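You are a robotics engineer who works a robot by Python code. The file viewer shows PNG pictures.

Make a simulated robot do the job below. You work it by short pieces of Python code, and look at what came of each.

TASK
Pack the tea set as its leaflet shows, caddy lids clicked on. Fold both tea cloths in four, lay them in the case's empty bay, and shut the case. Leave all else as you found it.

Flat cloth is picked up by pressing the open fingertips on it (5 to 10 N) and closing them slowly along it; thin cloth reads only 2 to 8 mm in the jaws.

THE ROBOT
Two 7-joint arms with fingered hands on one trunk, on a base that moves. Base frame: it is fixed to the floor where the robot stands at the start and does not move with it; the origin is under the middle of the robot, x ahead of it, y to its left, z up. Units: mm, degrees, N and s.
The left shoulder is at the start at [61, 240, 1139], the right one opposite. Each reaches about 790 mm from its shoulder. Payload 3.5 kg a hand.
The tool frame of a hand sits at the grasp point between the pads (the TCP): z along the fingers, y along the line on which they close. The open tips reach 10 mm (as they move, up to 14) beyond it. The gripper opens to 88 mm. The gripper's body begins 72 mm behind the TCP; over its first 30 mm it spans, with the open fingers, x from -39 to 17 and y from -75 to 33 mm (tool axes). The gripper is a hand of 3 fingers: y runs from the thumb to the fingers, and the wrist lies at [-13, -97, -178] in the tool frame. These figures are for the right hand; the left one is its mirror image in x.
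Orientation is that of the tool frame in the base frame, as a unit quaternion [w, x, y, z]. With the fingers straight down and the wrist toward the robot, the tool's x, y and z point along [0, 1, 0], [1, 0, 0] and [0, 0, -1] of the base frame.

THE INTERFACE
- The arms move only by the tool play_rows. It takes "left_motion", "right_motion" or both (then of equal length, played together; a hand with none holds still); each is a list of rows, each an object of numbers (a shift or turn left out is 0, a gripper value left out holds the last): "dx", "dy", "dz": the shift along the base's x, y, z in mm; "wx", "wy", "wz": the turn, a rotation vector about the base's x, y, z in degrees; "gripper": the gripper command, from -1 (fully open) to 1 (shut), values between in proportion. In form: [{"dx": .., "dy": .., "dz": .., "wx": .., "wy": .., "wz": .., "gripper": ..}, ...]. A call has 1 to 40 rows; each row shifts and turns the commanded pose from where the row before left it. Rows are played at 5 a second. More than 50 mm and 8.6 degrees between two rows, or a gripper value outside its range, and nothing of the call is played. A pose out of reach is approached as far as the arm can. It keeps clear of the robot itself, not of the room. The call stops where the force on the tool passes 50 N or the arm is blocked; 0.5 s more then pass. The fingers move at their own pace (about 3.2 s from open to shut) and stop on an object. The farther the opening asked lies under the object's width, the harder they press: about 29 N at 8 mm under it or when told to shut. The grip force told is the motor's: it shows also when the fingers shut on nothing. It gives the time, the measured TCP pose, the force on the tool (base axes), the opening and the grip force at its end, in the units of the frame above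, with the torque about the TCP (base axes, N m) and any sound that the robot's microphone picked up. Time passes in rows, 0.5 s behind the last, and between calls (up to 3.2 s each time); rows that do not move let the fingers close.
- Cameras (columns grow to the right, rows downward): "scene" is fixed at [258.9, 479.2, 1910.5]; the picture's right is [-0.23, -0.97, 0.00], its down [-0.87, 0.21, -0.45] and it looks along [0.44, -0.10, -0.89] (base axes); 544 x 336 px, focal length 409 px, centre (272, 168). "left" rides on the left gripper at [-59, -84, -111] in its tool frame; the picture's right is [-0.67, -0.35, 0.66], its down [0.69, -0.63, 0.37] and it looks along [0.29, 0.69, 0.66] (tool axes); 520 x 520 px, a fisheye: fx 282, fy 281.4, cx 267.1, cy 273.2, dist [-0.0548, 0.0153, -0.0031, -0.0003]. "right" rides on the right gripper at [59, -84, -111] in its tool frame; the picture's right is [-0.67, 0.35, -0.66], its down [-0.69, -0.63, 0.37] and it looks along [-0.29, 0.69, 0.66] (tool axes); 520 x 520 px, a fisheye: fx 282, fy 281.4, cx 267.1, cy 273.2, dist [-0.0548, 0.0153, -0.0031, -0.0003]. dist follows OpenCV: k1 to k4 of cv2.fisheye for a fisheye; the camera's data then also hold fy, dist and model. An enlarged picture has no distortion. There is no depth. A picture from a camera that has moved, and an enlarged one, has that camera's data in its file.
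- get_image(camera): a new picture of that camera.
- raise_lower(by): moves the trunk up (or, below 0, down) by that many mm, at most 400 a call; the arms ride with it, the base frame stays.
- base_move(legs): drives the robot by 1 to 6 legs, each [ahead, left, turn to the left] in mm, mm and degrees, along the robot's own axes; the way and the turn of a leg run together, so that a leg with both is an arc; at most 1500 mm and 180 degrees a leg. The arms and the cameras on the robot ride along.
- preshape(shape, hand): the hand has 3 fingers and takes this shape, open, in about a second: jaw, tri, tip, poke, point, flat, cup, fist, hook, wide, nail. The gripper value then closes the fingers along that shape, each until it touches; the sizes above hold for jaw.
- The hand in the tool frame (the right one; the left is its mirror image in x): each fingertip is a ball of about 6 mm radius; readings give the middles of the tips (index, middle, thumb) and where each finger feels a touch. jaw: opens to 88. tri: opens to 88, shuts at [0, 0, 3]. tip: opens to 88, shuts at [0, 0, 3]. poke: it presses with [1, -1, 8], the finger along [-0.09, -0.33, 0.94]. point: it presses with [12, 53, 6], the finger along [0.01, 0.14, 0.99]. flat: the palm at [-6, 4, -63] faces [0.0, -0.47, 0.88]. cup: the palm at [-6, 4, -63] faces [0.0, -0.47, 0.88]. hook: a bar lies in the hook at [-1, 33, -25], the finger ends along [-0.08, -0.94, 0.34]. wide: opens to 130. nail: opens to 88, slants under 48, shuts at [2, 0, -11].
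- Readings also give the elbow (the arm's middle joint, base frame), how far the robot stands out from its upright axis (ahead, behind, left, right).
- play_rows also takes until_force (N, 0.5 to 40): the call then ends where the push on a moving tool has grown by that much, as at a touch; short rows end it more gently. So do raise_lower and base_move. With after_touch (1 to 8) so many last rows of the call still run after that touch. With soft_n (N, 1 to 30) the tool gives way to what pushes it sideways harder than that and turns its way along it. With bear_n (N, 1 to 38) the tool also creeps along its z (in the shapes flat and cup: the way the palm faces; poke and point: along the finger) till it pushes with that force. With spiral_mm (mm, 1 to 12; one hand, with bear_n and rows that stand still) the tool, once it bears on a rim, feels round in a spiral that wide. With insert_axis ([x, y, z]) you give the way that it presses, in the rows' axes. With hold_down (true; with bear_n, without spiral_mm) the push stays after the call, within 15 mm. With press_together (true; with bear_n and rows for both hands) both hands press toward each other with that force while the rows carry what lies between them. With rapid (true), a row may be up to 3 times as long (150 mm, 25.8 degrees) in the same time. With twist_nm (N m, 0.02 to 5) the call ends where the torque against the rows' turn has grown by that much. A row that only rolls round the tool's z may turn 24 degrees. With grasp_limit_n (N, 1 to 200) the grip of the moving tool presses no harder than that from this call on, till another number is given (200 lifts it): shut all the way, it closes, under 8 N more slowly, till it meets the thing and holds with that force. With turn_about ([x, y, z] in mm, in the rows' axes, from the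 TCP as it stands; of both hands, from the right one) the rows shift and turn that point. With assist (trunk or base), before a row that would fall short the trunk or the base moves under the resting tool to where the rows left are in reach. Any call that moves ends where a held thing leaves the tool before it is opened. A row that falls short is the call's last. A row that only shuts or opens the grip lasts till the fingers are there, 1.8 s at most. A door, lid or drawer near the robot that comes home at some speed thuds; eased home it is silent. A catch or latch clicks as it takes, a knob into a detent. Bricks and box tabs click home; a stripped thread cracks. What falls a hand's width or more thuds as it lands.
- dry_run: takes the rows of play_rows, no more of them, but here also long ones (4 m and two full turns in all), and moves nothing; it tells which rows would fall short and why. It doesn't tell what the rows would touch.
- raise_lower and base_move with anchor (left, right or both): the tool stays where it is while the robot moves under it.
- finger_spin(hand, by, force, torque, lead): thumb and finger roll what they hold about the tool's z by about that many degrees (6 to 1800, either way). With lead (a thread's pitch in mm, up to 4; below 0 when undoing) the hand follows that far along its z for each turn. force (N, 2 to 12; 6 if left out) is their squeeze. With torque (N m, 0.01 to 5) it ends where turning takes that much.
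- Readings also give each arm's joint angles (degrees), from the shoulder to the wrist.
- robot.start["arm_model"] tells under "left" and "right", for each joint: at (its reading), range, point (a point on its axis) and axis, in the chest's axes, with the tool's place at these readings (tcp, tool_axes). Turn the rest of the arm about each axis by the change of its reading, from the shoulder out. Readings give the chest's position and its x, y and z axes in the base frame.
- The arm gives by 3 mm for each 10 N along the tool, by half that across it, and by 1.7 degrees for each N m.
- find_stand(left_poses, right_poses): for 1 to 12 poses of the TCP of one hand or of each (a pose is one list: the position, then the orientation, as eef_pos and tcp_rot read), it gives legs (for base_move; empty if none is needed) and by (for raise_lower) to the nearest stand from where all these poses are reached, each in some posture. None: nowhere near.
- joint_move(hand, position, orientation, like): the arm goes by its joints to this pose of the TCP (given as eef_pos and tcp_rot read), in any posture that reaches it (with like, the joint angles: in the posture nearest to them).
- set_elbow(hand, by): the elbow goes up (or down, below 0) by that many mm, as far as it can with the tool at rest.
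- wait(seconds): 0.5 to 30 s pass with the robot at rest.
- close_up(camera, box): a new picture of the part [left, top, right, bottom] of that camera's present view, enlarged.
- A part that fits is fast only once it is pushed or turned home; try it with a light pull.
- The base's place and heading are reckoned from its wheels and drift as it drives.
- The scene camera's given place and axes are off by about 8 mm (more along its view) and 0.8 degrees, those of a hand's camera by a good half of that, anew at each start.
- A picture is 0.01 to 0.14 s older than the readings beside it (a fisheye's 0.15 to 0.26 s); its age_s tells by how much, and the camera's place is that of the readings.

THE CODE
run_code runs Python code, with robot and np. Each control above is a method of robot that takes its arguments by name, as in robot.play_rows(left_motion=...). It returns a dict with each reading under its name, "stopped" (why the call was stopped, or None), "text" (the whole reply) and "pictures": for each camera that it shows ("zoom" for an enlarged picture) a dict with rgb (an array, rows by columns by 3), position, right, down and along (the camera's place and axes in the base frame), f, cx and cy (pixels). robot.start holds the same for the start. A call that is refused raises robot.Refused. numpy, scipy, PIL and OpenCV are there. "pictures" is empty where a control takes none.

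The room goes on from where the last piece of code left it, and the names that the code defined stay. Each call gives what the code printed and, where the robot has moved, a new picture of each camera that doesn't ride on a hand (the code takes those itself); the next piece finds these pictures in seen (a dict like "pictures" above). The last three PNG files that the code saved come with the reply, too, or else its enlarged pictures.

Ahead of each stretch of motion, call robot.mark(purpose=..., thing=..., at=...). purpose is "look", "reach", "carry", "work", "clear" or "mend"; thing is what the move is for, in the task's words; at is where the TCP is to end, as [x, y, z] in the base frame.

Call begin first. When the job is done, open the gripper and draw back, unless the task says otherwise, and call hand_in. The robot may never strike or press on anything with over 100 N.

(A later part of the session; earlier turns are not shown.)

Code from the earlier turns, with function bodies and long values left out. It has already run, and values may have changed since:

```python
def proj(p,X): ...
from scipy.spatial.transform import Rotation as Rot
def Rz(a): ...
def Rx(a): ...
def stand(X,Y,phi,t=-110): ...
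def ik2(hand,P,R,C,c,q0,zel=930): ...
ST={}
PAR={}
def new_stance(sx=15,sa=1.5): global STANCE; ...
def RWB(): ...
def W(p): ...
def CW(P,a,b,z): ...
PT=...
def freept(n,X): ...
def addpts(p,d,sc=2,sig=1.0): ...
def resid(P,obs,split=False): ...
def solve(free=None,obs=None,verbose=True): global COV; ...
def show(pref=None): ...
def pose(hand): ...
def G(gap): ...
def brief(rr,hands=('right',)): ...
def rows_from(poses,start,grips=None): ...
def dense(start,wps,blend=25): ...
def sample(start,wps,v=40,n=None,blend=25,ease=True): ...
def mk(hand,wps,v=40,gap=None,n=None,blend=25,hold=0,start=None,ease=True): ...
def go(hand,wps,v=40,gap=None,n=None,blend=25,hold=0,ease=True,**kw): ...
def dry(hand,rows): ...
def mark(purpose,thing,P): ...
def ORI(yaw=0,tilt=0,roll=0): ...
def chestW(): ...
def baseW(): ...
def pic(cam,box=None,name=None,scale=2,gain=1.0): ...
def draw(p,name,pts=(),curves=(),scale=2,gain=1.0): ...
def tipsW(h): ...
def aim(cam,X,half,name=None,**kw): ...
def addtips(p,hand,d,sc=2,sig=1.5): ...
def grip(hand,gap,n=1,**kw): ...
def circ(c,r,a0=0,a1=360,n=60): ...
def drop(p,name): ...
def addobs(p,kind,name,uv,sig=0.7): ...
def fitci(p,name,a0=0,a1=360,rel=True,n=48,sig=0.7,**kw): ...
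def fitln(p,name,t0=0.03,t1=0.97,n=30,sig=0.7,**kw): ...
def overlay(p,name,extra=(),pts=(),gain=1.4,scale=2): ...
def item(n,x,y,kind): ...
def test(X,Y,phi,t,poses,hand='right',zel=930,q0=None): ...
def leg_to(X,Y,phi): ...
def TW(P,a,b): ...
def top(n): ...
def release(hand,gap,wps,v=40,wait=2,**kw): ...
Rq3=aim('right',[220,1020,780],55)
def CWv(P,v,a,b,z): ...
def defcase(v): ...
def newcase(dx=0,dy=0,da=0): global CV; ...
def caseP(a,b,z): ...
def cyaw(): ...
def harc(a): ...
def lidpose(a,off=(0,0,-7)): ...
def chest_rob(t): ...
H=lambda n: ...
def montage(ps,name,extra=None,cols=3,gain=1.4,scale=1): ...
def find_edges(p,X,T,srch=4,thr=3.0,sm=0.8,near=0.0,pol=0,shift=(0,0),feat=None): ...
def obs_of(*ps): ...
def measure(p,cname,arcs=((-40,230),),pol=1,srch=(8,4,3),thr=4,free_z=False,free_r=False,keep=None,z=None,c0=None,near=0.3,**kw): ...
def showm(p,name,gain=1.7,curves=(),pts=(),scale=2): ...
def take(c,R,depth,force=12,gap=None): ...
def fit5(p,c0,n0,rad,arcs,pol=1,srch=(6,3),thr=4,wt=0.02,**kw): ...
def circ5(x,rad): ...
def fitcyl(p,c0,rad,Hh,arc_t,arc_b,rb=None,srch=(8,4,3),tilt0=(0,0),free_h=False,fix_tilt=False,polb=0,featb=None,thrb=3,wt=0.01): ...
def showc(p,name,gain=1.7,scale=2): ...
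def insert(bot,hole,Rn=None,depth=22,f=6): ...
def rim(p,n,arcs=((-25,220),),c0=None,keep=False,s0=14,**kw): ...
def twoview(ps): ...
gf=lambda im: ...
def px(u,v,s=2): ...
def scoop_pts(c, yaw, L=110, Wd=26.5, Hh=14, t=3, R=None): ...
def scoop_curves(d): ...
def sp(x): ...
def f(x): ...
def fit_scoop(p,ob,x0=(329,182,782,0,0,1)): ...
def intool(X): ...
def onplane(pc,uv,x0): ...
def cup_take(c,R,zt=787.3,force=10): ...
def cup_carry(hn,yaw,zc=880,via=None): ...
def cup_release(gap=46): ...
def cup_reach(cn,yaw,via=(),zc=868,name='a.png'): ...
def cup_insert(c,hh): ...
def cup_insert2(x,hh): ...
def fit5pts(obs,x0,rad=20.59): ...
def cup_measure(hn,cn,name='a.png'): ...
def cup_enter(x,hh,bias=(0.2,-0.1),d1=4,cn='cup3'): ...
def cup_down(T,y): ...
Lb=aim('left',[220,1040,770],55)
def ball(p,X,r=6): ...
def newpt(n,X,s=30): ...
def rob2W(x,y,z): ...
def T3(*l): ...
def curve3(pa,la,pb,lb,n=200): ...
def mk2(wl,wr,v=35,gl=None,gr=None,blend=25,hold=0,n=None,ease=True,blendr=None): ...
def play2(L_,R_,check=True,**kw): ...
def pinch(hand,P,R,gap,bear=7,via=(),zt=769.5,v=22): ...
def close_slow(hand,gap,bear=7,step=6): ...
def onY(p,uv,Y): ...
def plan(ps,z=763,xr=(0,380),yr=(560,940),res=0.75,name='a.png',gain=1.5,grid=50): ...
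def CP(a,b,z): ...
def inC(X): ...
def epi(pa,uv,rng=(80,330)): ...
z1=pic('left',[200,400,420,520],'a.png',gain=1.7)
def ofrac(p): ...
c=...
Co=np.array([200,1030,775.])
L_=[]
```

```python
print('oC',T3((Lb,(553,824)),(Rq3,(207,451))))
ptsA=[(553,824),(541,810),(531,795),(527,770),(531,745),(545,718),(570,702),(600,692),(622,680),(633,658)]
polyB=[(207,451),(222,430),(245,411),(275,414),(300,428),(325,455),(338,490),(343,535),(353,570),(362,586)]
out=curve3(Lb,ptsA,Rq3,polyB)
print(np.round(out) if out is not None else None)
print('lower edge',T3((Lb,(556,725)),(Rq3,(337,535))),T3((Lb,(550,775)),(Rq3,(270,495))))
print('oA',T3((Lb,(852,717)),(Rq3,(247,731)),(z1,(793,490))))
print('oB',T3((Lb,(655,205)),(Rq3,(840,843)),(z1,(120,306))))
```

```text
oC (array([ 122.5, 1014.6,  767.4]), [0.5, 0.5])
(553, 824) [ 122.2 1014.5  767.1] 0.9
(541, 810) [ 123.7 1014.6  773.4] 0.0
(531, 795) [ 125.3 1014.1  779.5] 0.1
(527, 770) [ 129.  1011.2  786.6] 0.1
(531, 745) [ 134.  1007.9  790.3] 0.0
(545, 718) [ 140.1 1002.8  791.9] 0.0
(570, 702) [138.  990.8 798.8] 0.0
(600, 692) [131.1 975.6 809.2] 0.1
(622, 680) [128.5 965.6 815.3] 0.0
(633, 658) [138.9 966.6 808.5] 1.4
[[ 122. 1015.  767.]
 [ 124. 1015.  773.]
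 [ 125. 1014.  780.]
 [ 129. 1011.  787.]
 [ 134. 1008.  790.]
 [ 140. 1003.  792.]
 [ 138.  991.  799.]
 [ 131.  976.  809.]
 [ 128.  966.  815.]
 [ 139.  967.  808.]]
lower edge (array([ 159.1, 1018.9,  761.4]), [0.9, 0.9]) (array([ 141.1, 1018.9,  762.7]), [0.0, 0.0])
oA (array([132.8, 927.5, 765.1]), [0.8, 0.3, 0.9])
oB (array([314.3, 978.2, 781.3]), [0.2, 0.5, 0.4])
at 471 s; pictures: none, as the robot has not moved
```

```python
def Rzy(z,y):
    z=np.array(z,float); z/=np.linalg.norm(z); y=np.array(y,float); y-=z*(y@z); y/=np.linalg.norm(y); return np.stack([np.cross(y,z),y,z],1)
def HS(pitch,yaw=0,lean=0):  # left handshake: tool y to +Y, z pitched forward from straight down
    return Rz(yaw)@Rzy([np.sin(np.radians(pitch)),0,-np.cos(np.radians(pitch))],[0,1,0])@Rx(lean)
print(HS(55).round(2), HS(55,0,15).round(2))
ql=[50,35,-45,100,60,-80,30]
print(np.round(ST['left_joint angles']),np.round(ST['right_joint angles']))
PC=np.array([133,1016,776.])
for X,t in ((-360,-45),(-390,-45)):
    test(X,760,0,t,[('pinch55',PC,HS(55)),('pinch55 y-20',PC,HS(55,-20)),('pinch45 y-20 lean15',PC,HS(45,-20,15)),('hang',np.array([190,900,1060]),ORI(-5,20)),('2hang',np.array([110,878,1040]),ORI(-10,25)),('far',np.array([335,878,795]),ORI(-5,5)),('top',np.array([230,878,890]),ORI(-5,15)),('final',np.array([105,878,780]),ORI(-10,34))],'left',q0=ql)
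    test(X,760,0,t,[('grasp',np.array([150,830,830]),ORI(0,15,55)),('2hang',np.array([110,642,1040]),ORI(10,25)),('far',np.array([335,642,795]),ORI(5,5)),('final',np.array([105,642,780]),ORI(10,34))],'right')
print(ORI(0,15,55).round(2))
```

```text
[[-0.57  0.    0.82]
 [ 0.    1.    0.  ]
 [-0.82  0.   -0.57]] [[-0.57  0.21  0.79]
 [ 0.    0.97 -0.26]
 [-0.82 -0.15 -0.55]]
[ 53.  54. -41. 121.  72. -73.  45.] [ 56.  47. -15.  76.  70. -89.  41.]
stand -360 760 0 -45 [-280.  999. 1106.]
   pinch55 [4, -21, -1, 116, -42, -66, 127] 0.0 [-300.  894.  807.]
   pinch55 y-20 [14, 41, -34, 124, 3, -94, 170] 0.0 [-241. 1186.  852.]
   pinch45 y-20 lean15 [23, 59, -37, 126, 29, -84, 168] 0.0 [-202. 1245.  927.]
   hang [80, 59, -40, 123, 80, -110, 101] 0.0 [ -30. 1184. 1088.]
   2hang [61, 38, -22, 142, 82, -143, 108] 0.0 [ -31. 1128.  964.]
   far [69, 31, -49, 67, 51, -69, 63] 0.0 [  -6. 1072.  969.]
   top [60, 43, -43, 111, 51, -96, 87] 0.0 [ -43. 1145.  962.]
   final [45, 53, -74, 128, -3, -87, 117] 0.0 [-116. 1200.  929.]
stand -360 760 0 -45 [-280.  529. 1106.]
   grasp [58, 38, -69, 107, -1, -42, 140] 0.0 [-50. 404. 928.]
   2hang [57, 28, -15, 142, 84, -153, 103] 0.1 [-38. 438. 924.]
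   far [72, 34, -56, 68, 55, -66, 66] 0.0 [ -1. 443. 985.]
   final [44, 54, -73, 128, -3, -86, 117] 0.0 [-120.  321.  929.]
stand -390 760 0 -45 [-310.  999. 1106.]
   pinch55 [11, -21, 3, 111, -42, -66, 127] 0.0 [-300.  894.  807.]
   pinch55 y-20 [19, 41, -34, 118, 5, -92, 170] 0.0 [-244. 1183.  857.]
   pinch45 y-20 lean15 [27, 58, -38, 120, 31, -82, 165] 0.0 [-211. 1237.  928.]
   hang [79, 56, -40, 117, 76, -106, 94] 0.0 [ -52. 1173. 1080.]
   2hang [74, 58, -40, 137, 74, -113, 107] 0.0 [ -66. 1189. 1063.]
   far [74, 27, -51, 54, 54, -62, 57] 0.0 [ -22. 1046.  988.]
   top [62, 41, -42, 103, 50, -91, 82] 0.0 [ -64. 1133.  964.]
   final [46, 52, -70, 123, -2, -81, 114] 0.0 [-140. 1195.  929.]
stand -390 760 0 -45 [-310.  529. 1106.]
   grasp [58, 36, -66, 101, 2, -37, 134] 0.0 [-75. 413. 928.]
   2hang [70, 56, -35, 137, 74, -115, 104] 0.0 [ -68.  339. 1044.]
   far [75, 29, -55, 54, 56, -61, 57] 0.0 [-21. 472. 993.]
   final [45, 52, -70, 123, -2, -80, 113] 0.0 [-144.  326.  929.]
[[-0.21  0.97  0.15]
 [ 0.57  0.    0.82]
 [ 0.79  0.26 -0.55]]
at 471 s; pictures: none, as the robot has not moved
```

```python
for Y in (760,720):
  Cc,cc=stand(-385,Y,0,-45)
  print('base Y',Y)
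  for pitch in (35,45,55):
    for yaw in (-10,-25,-40):
        R=HS(pitch,yaw); s=''
        for zel in (830,870):
            q,e,a,el=ik2('left',PC,R,Cc,cc,[20,30,-35,115,0,-85,140],zel); s+=f' | {q.round().astype(int).tolist()} e{e:.0f} el{el.round()}'
        print(pitch,yaw,s)
```

```text
base Y 760
35 -10  | [25, 25, -24, 115, 25, -126, 162] e0 el[-208. 1110.  825.] | [27, 31, -29, 115, 32, -129, 170] e0 el[-196. 1131.  839.]
35 -25  | [20, 30, -20, 119, 23, -107, 142] e0 el[-233. 1135.  828.] | [26, 42, -31, 120, 32, -110, 157] e0 el[-205. 1181.  868.]
35 -40  | [16, 31, -14, 120, 27, -90, 119] e0 el[-255. 1148.  829.] | [20, 44, -24, 121, 30, -90, 133] e0 el[-233. 1196.  869.]
45 -10  | [21, 28, -27, 117, 14, -114, 166] e0 el[-228. 1126.  825.] | [23, 31, -30, 117, 17, -116, 170] e0 el[-220. 1137.  833.]
45 -25  | [15, 31, -21, 120, 12, -93, 144] e0 el[-259. 1146.  828.] | [21, 44, -32, 121, 19, -97, 160] e0 el[-228. 1192.  867.]
45 -40  | [11, 32, -13, 120, 19, -74, 120] e0 el[-282. 1155.  829.] | [15, 45, -23, 121, 19, -74, 136] e0 el[-259. 1204.  869.]
55 -10  | [17, 29, -30, 117, 0, -102, 170] e0 el[-249. 1133.  823.] | [17, 30, -30, 117, 0, -102, 170] e0 el[-249. 1133.  823.]
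55 -25  | [11, 32, -22, 120, 0, -78, 149] e0 el[-283. 1152.  827.] | [18, 45, -34, 120, 5, -85, 166] e0 el[-248. 1198.  866.]
55 -40  | [6, 32, -13, 119, 10, -58, 122] e0 el[-306. 1157.  829.] | [11, 45, -23, 119, 7, -60, 142] e0 el[-280. 1207.  868.]
base Y 720
35 -10  | [22, 28, -18, 116, 24, -119, 155] e0 el[-225. 1087.  826.] | [26, 39, -28, 116, 35, -123, 170] e0 el[-203. 1131.  861.]
35 -25  | [16, 31, -13, 119, 24, -101, 134] e0 el[-252. 1105.  829.] | [21, 43, -23, 119, 30, -102, 148] e0 el[-230. 1154.  868.]
35 -40  | [13, 31, -6, 119, 29, -85, 110] e0 el[-271. 1113.  830.] | [15, 44, -16, 119, 31, -83, 124] e0 el[-257. 1164.  869.]
45 -10  | [17, 30, -20, 118, 13, -106, 158] e0 el[-249. 1099.  826.] | [21, 39, -28, 118, 20, -111, 170] e0 el[-229. 1133.  852.]
45 -25  | [11, 32, -13, 120, 14, -85, 136] e0 el[-279. 1113.  828.] | [16, 45, -24, 120, 18, -89, 152] e0 el[-255. 1162.  868.]
45 -40  | [8, 32, -5, 119, 24, -69, 110] e0 el[-298. 1118.  830.] | [10, 45, -15, 119, 22, -68, 126] e0 el[-282. 1168.  869.]
55 -10  | [13, 31, -23, 117, 0, -94, 164] e0 el[-270. 1106.  825.] | [15, 36, -27, 118, 3, -97, 170] e0 el[-259. 1125.  839.]
55 -25  | [7, 32, -14, 119, 2, -71, 141] e0 el[-303. 1115.  828.] | [11, 45, -25, 119, 4, -76, 158] e0 el[-276. 1165.  867.]
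55 -40  | [4, 31, -5, 117, 17, -52, 111] e0 el[-320. 1118.  829.] | [6, 45, -15, 117, 11, -52, 132] e0 el[-303. 1170.  869.]
at 471 s; pictures: none, as the robot has not moved
```

```python
mark('reach','orange tea cloth',pose('left')[0]+[-85,0,0])
r=brief(robot.base_move(legs=[[-85,0,0]]),('left','right'))
new_stance(4,0.4); print(baseW())
RC=HS(50,-35)
pre=PC-RC[:,2]*65
print(pre)
Rwait=ORI(10,10,45)
wl=[(np.array([95,960,875.]),Rot.from_rotvec(0.6*Rot.from_matrix(RC@pose('left')[1].T).as_rotvec()).as_matrix()@pose('left')[1]),(pre+[-10,5,25],RC),(pre,RC)]
wr=[(np.array([200,520,895.]),ORI(5,8,15)),(np.array([110,760,870.]),Rwait)]
L_,R_=mk2(wl,wr,v=36,gl=26,gr=30,blend=50)
print(len(L_)); print(robot.dry_run(left_motion=L_,right_motion=R_)['text'])
```

```text
t=472.8 stop=None
 left: W[117.3 849.7 869.6] rot[  0.   -8.3 -44.9] F[ 0.9 -0.  -1. ] gap 23.2 grip 0.0 elbow [ -99. 1191.  975.] q[53, 54, -41, 120, 72, -73, 44]
 right: W[282.4 413.5 879.4] rot[ 0.3 -0.   0.8] F[-1.5 -0.1 -1.1] gap 25.2 grip 0.1 elbow [-87. 346. 973.] q[56, 47, -15, 76, 70, -89, 41]
[-384.65261732  759.26974019   -0.80392273]
[  92.21205335 1044.56002772  817.78119463]
19
every row is in reach
left fingertips at the last pose, as now bent (base frame): [[312.0, 983.0, 820.0], [304.0, 988.0, 809.0], [295.0, 952.0, 817.0]]
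right fingertips at the last pose, as now bent (base frame): [[395.0, 709.0, 874.0], [401.0, 700.0, 865.0], [363.0, 691.0, 865.0]]
at 473 s; pictures: scene
```

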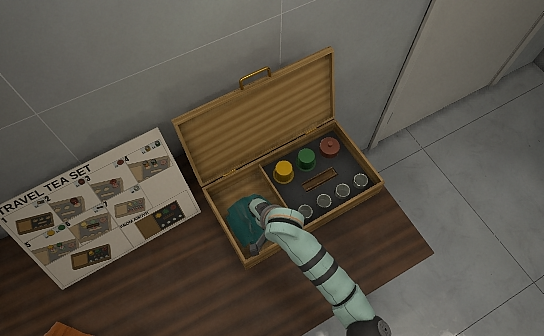

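```python
mark('reach','orange tea cloth',pre)
r=play2(L_,R_,check=False)
pl=pic('left',None,'a.png',gain=1.6)
zl=aim('left',PC,70,'b.png',gain=1.8); zr=aim('right',PC,35,'c.png',gain=2.0)
```

```text
t=477.7 stop=None
 left: W[  91.3 1045.3  817.8] rot[-49.8   0.1  55.2] F[0.5 0.2 0.6] gap 25.8 grip 0.0 elbow [-335. 1155.  834.] q[0, 31, -4, 133, 20, -76, 121]
 right: W[109.5 759.7 870. ] rot[44.8 -9.9  9.9] F[-0.6  0.1 -2.3] gap 29.6 grip 0.1 elbow [-175.  444.  832.] q[32, 20, -22, 117, 56, -72, 66]
  > left joints allow a turn about the tool's z of: [310.0, -60.0]
  > right joints allow a turn about the tool's z of: [70.0, -280.0]
at 478 s; pictures: scene, a.png, b.png, c.png
```

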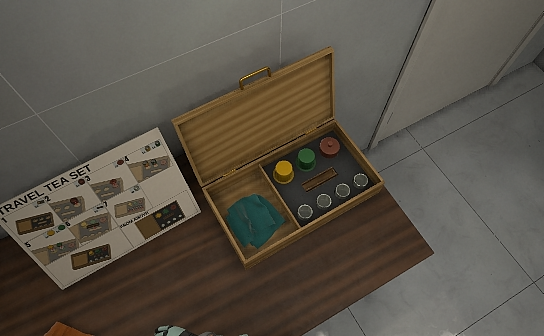

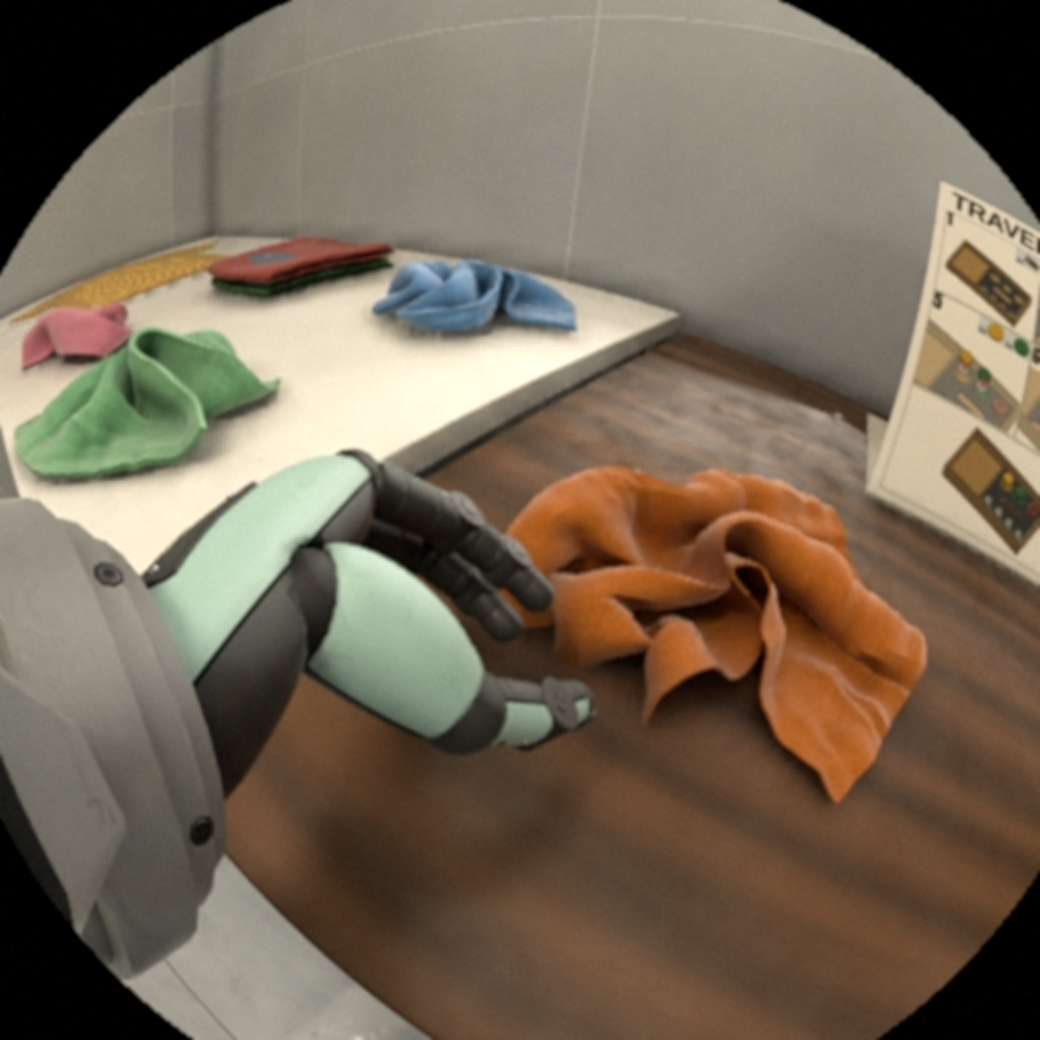

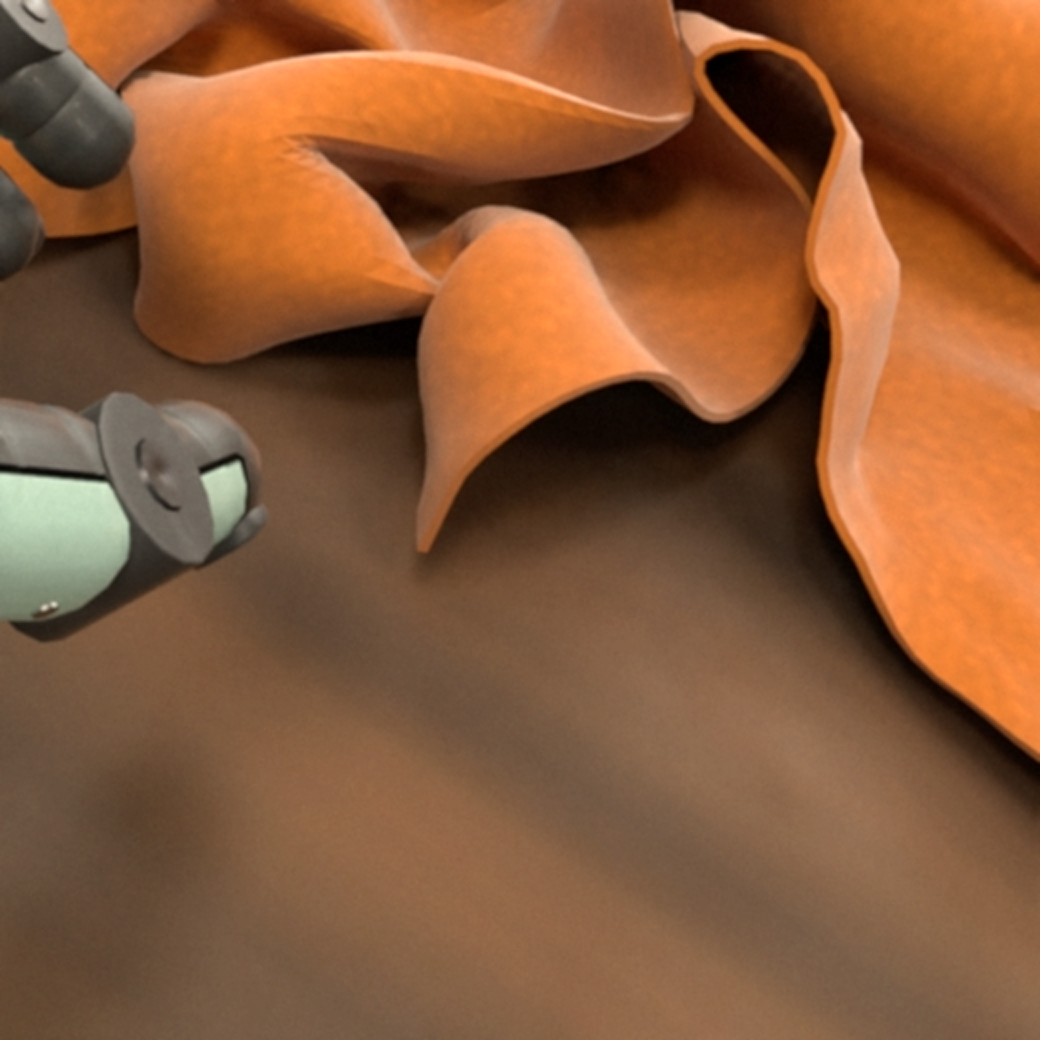

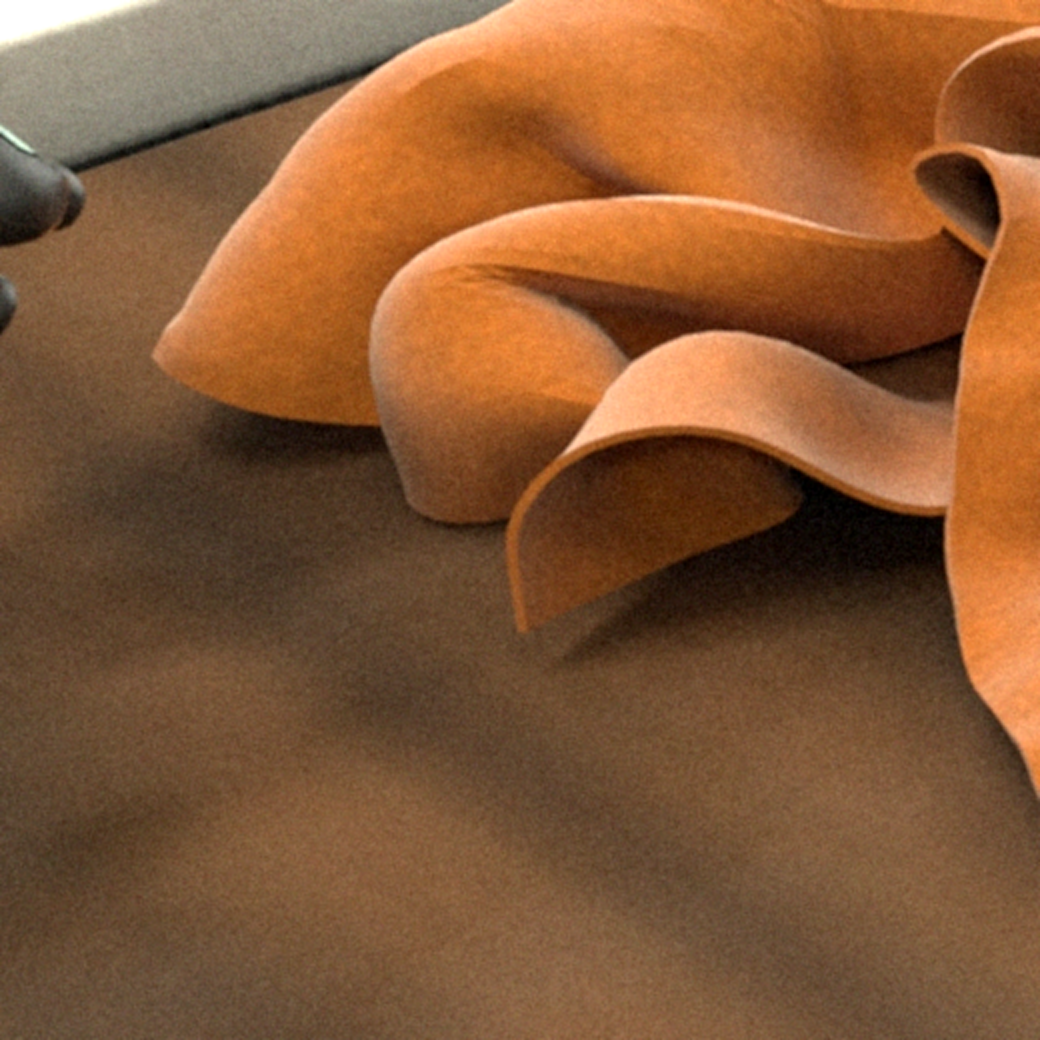

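```python
pr=pic('right')
for n in ('oA','oB','oC','lfBL'): print(n,PT[n](PAR).round(1),((proj(W(pl),PT[n](PAR))[0]+.5)*2-.5).round(),((proj(W(pr),PT[n](PAR))[0]+.5)*2-.5).round())
print('tip',T3((zl,(422,552)),(zr,(522,633))))
out=curve3(zl,[(440,522),(460,480),(500,440),(550,405),(600,383),(650,375),(690,400),(720,420)],zr,[(522,633),(514,585),(511,540),(525,500),(560,462),(620,437),(680,431),(740,440),(800,468),(860,496),(920,513),(945,513)])
print('bulge',T3((zl,(205,362)),(zr,(450,523))))
draw(pr,'a.png',pts=[PT[n](PAR) for n in ('oA','oB','oC','lfBL')],gain=1.8)
draw(pl,'b.png',pts=[PT[n](PAR) for n in ('oA','oB','oC','lfBL')],gain=1.6)
```

```text
oA [132.9 928.2 764.8] [832. 806.] [282. 646.]
oB [316.8 980.8 779.2] [827. 509.] [417. 481.]
oC [ 122.6 1014.9  767.1] [639. 724.] [196. 595.]
lfBL [397.5 955.  763. ] [863. 494.] [500. 473.]
tip (array([ 122.1, 1012.7,  766. ]), [2.0, 2.0])
(440, 522) [ 122.6 1012.3  775.7] 0.0
(460, 480) [ 125.4 1012.4  780.7] 0.1
(500, 440) [ 129.7 1010.6  785.1] 0.1
(550, 405) [ 136.7 1007.8  786.7] 0.1
(600, 383) [ 147.9 1004.5  781.8] 0.6
(650, 375) [ 148.  1000.   787.1] 3.7
(690, 400) [145.2 995.  789.6] 2.8
(720, 420) [143.1 991.4 791.4] 2.0
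bulge (array([ 131.6, 1048.3,  762.3]), [2.4, 2.4])
at 478 s; pictures: a.png, b.png
```

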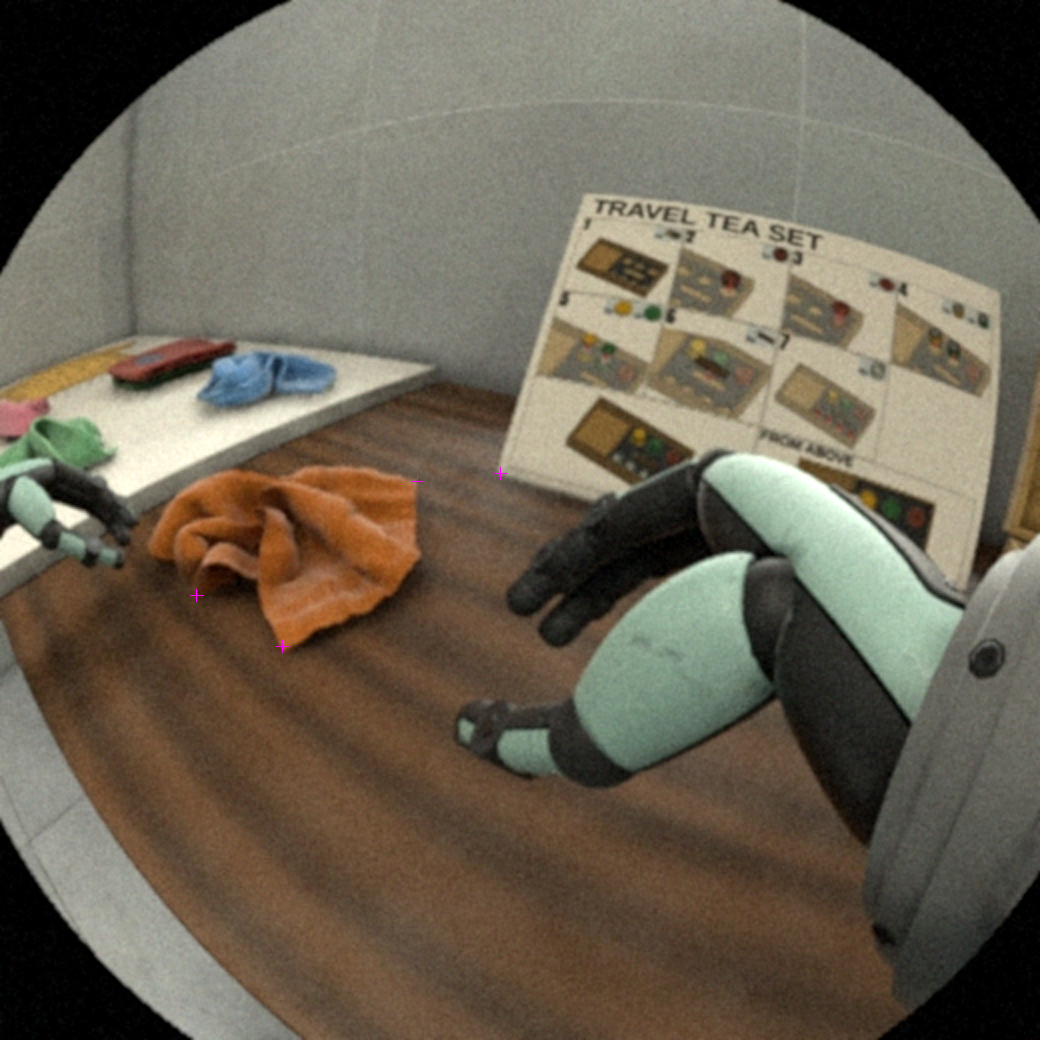

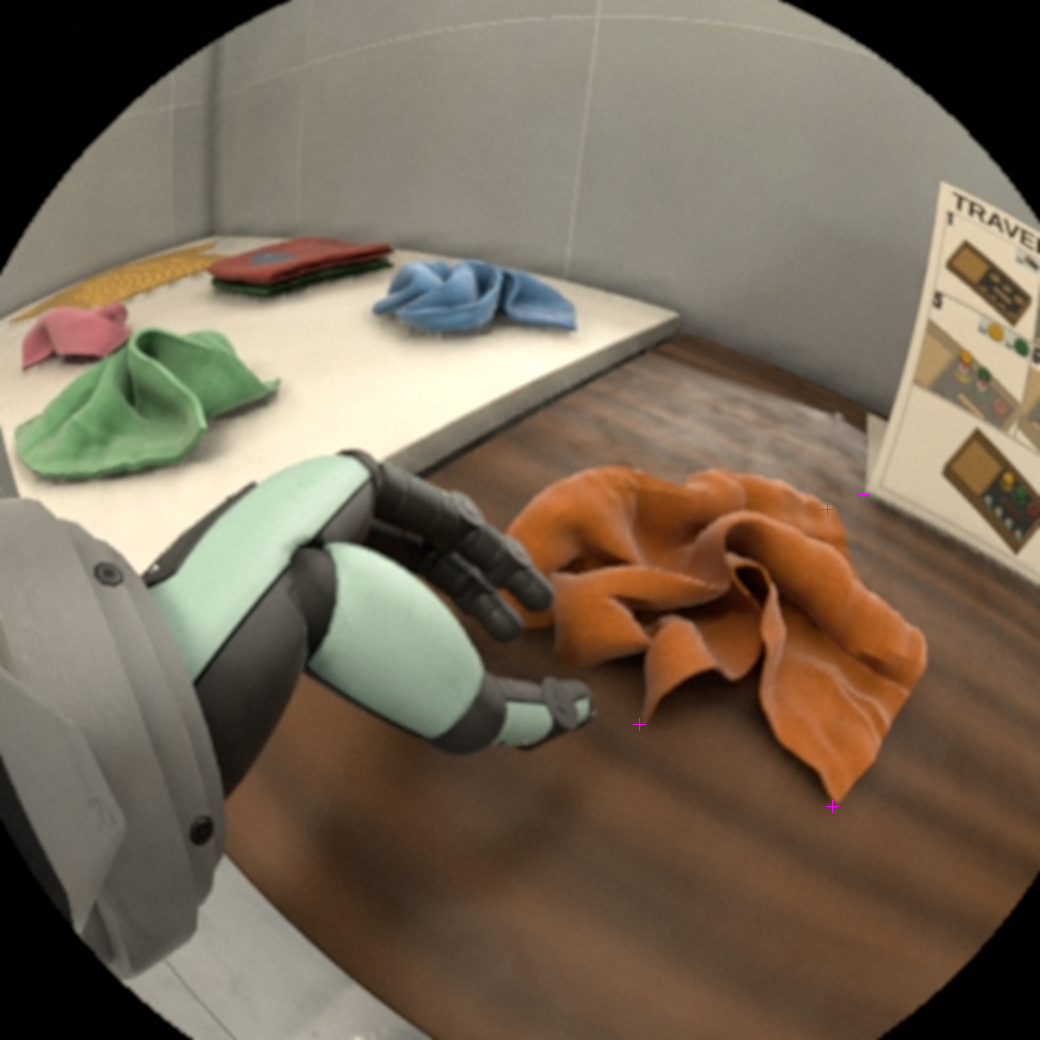

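```python
RC=HS(50,-17); PC=np.array([131.5,1013.5,777.])
rows=mk('left',[(PC-RC[:,2]*28+[0,0,-3],RC),(PC,RC)],v=12,gap=21,blend=12)
dry('left',rows)
mark('reach','orange tea cloth',PC)
r=brief(robot.play_rows(left_motion=rows),('left',))
zl=aim('left',PC,70,'b.png',gain=1.8); zr=aim('right',PC,35,'c.png',gain=2.0)
print([t.round(1) for t in tipsW('left')])
```

```text
every row is in reach
left fingertips at the last pose, as now bent (base frame): [[354.0, 966.0, 779.0], [345.0, 967.0, 768.0], [347.0, 928.0, 776.0]]
t=480.5 stop=None
 left: W[ 132.3 1013.   776.6] rot[-50.3   0.3  72.9] F[0.7 1.7 0. ] gap 21.8 grip 0.0 elbow [-294. 1055.  796.] q[9, 12, -12, 120, -6, -84, 134]
  > left_touch: [-, [13.6, 15.0, 8.5], -]
  > left joints allow a turn about the tool's z of: [180.0, -30.0]
[array([ 141.3, 1027.1,  778.3]), array([ 133.8, 1030.7,  766.7]), array([129.5, 996.1, 775.5])]
at 480 s; pictures: scene, b.png, c.png
```

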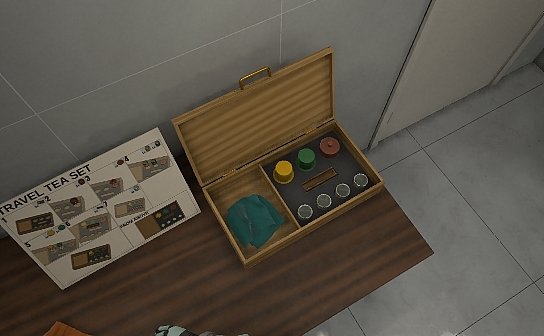

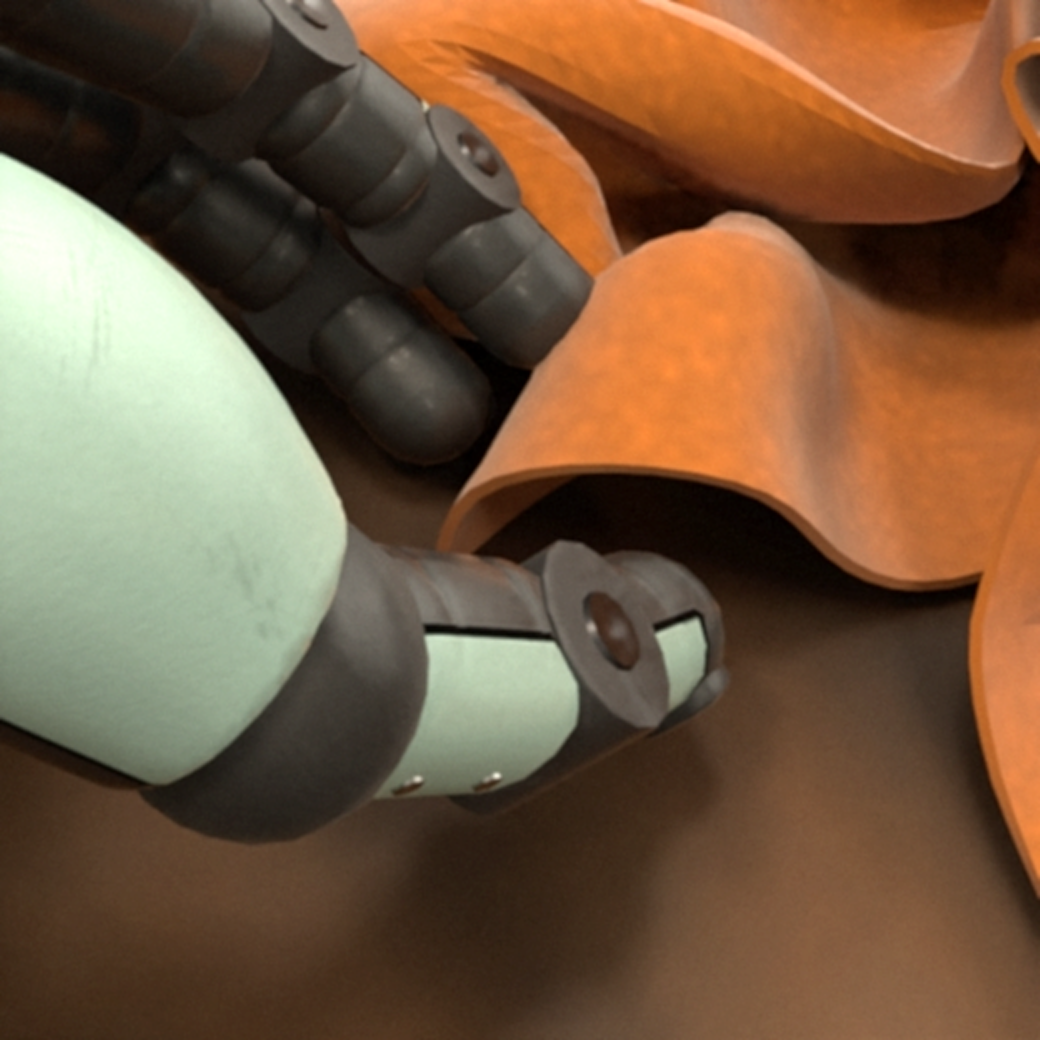

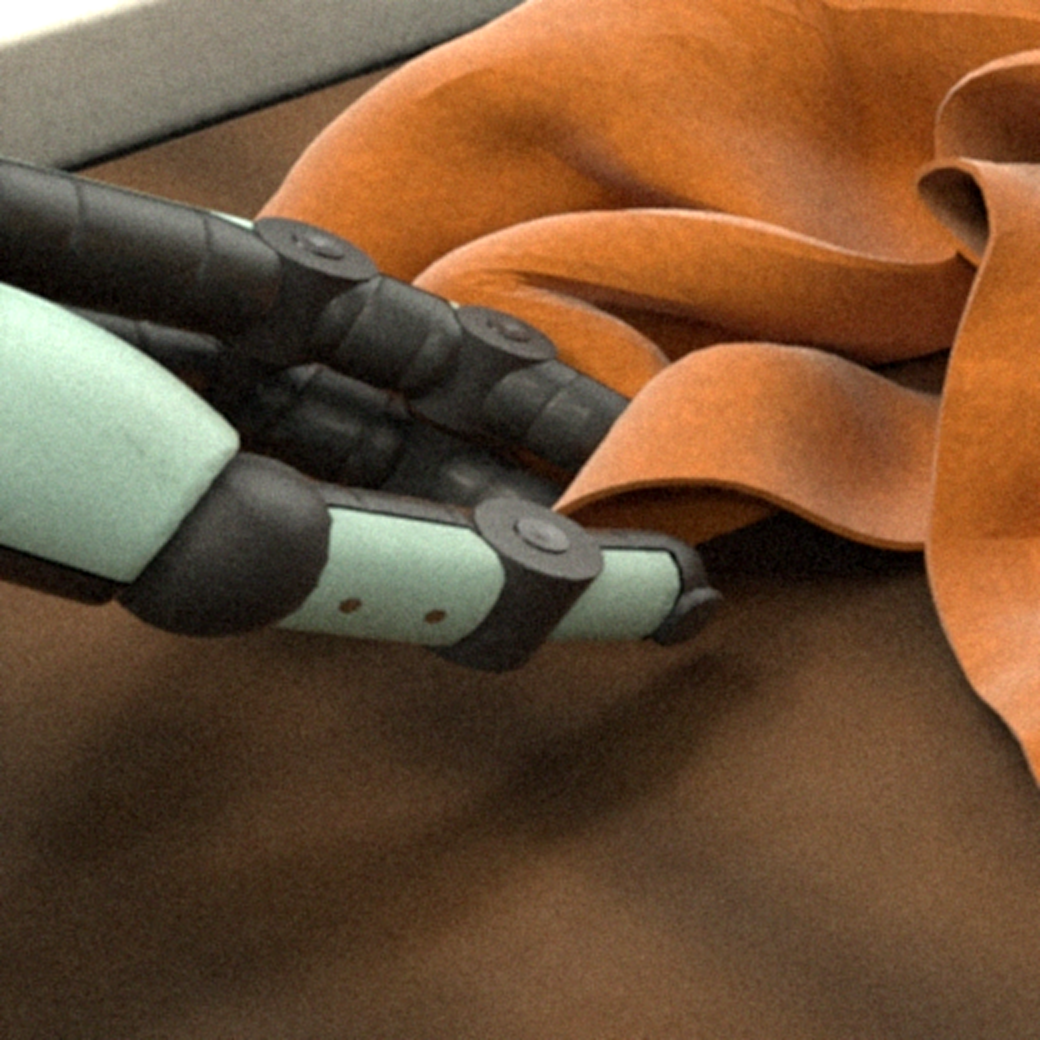

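```python
mark('reach','orange tea cloth',PC)
r=brief(robot.play_rows(left_motion=[dict(gripper=G(12)),dict(gripper=G(6)),dict(gripper=1),{},{}]),('left',))
zl=aim('left',PC,60,'b.png',gain=1.8); zr=aim('right',PC,30,'c.png',gain=2.0)
print([t.round(1) for t in tipsW('left')], ST['left_fingertips'])
```

```text
t=482.2 stop=None
 left: W[ 131.7 1012.6  777.1] rot[-50.3   0.3  72.9] F[ 0.5  1.6 -1. ] gap 3.2 grip 26.7 elbow [-295. 1055.  796.] q[9, 12, -12, 120, -6, -84, 134]
  > left_mean force: [0.33, 1.82, -0.26]
  > right_mean force: [-0.58, 0.27, -2.44]
  > left joints allow a turn about the tool's z of: [180.0, -30.0]
[array([ 132.5, 1008.9,  782.8]), array([ 128.3, 1017.1,  770.1]), array([ 130.8, 1024.8,  780.5])] [[-5.5, -3.4, -2.2], [8.3, 3.3, 0.9], [0.2, 11.3, -5.6]]
at 482 s; pictures: scene, b.png, c.png
```

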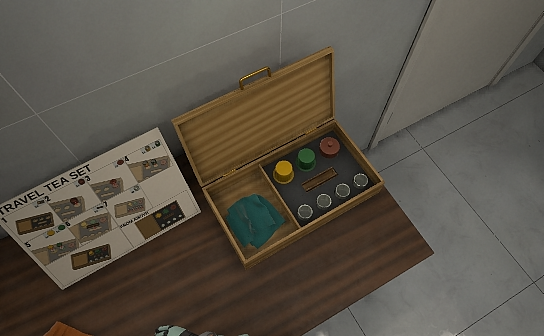

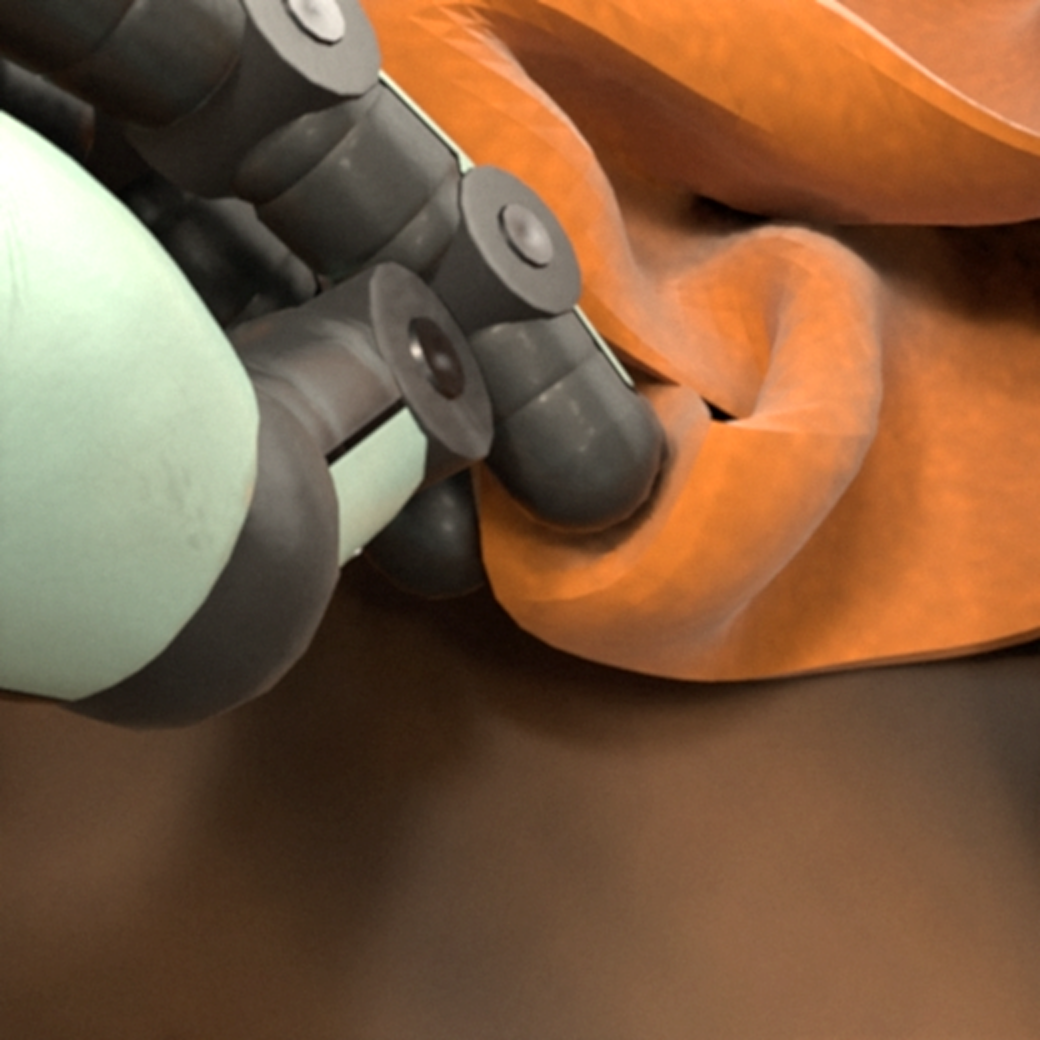

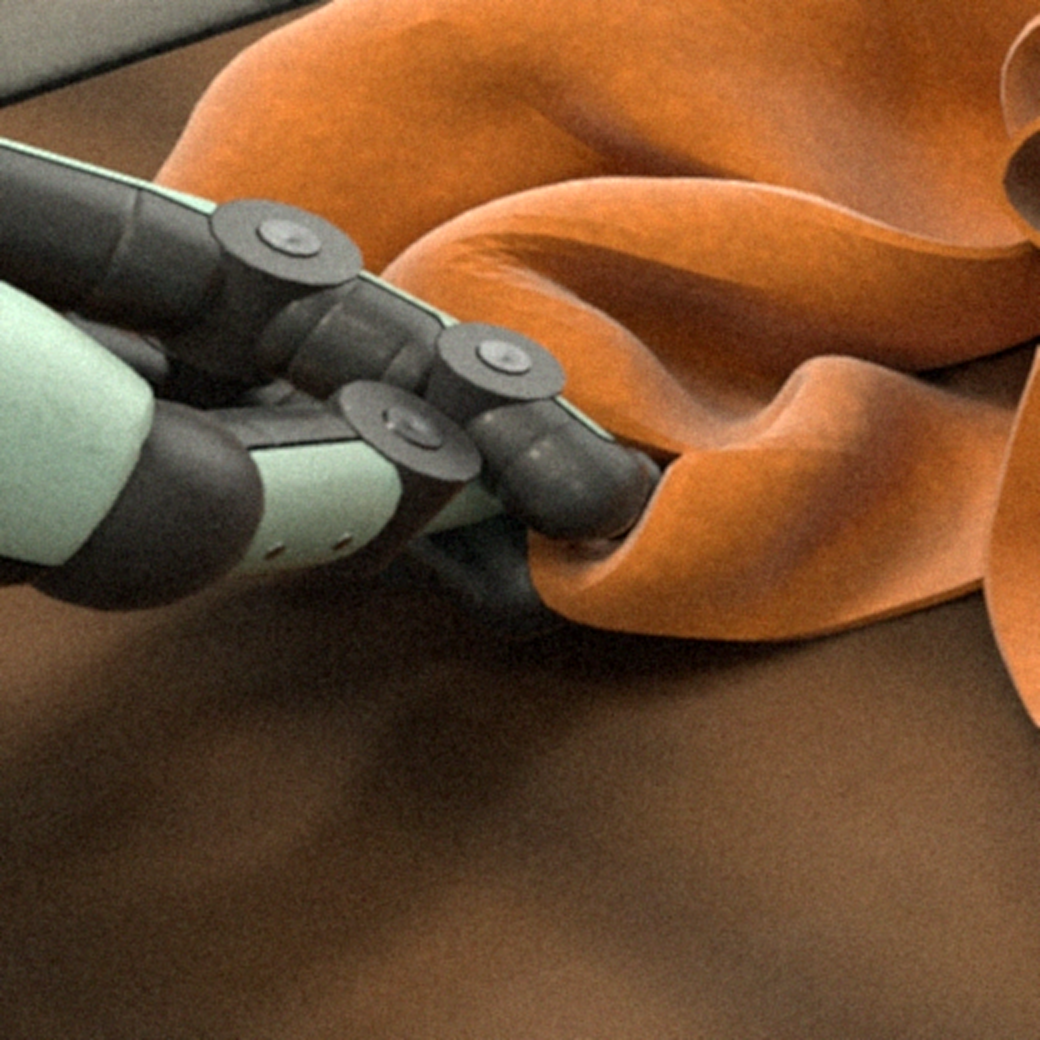

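```python
def slerp(Ra,Rb,t): return Rot.from_rotvec(t*Rot.from_matrix(Rb@Ra.T).as_rotvec()).as_matrix()@Ra
RH=ORI(-5,20,0)
P0,R0=pose('left')
wps=[(P0+[-4,0,40],slerp(R0,RH,0.15)),(np.array([135,1000,900.]),slerp(R0,RH,0.6))]
rows=mk('left',wps,v=16,blend=25); dry('left',rows)
mark('work','orange tea cloth',wps[-1][0])
r=brief(robot.play_rows(left_motion=rows),('left',))
pl=pic('left',None,'a.png',gain=1.6); zr=aim('right',np.array([160,990,835]),85,'b.png',gain=1.9)
print(ST['left_fingertips'])
```

```text
every row is in reach
left fingertips at the last pose, as now bent (base frame): [[352.0, 932.0, 902.0], [350.0, 946.0, 897.0], [357.0, 945.0, 909.0]]
t=482.9 stop=stopped in row 1 (left hand): the held thing left the tool; the commanded pose is now the measured one
 left: W[ 131.2 1012.9  780.5] rot[-49.5  -0.8  72.1] F[ 1.4  1.8 -1.2] gap 0.8 grip 28.9 elbow [-294. 1057.  796.] q[9, 13, -12, 120, -6, -85, 133]
  > left joints allow a turn about the tool's z of: [220.0, -30.0]
  > stopped in row 1 (left hand): the held thing left the tool; the commanded pose is now the measured one
[[-4.6, -3.6, -0.6], [8.5, 3.4, 1.3], [0.2, 12.6, -6.1]]
at 483 s; pictures: scene, a.png, b.png
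```

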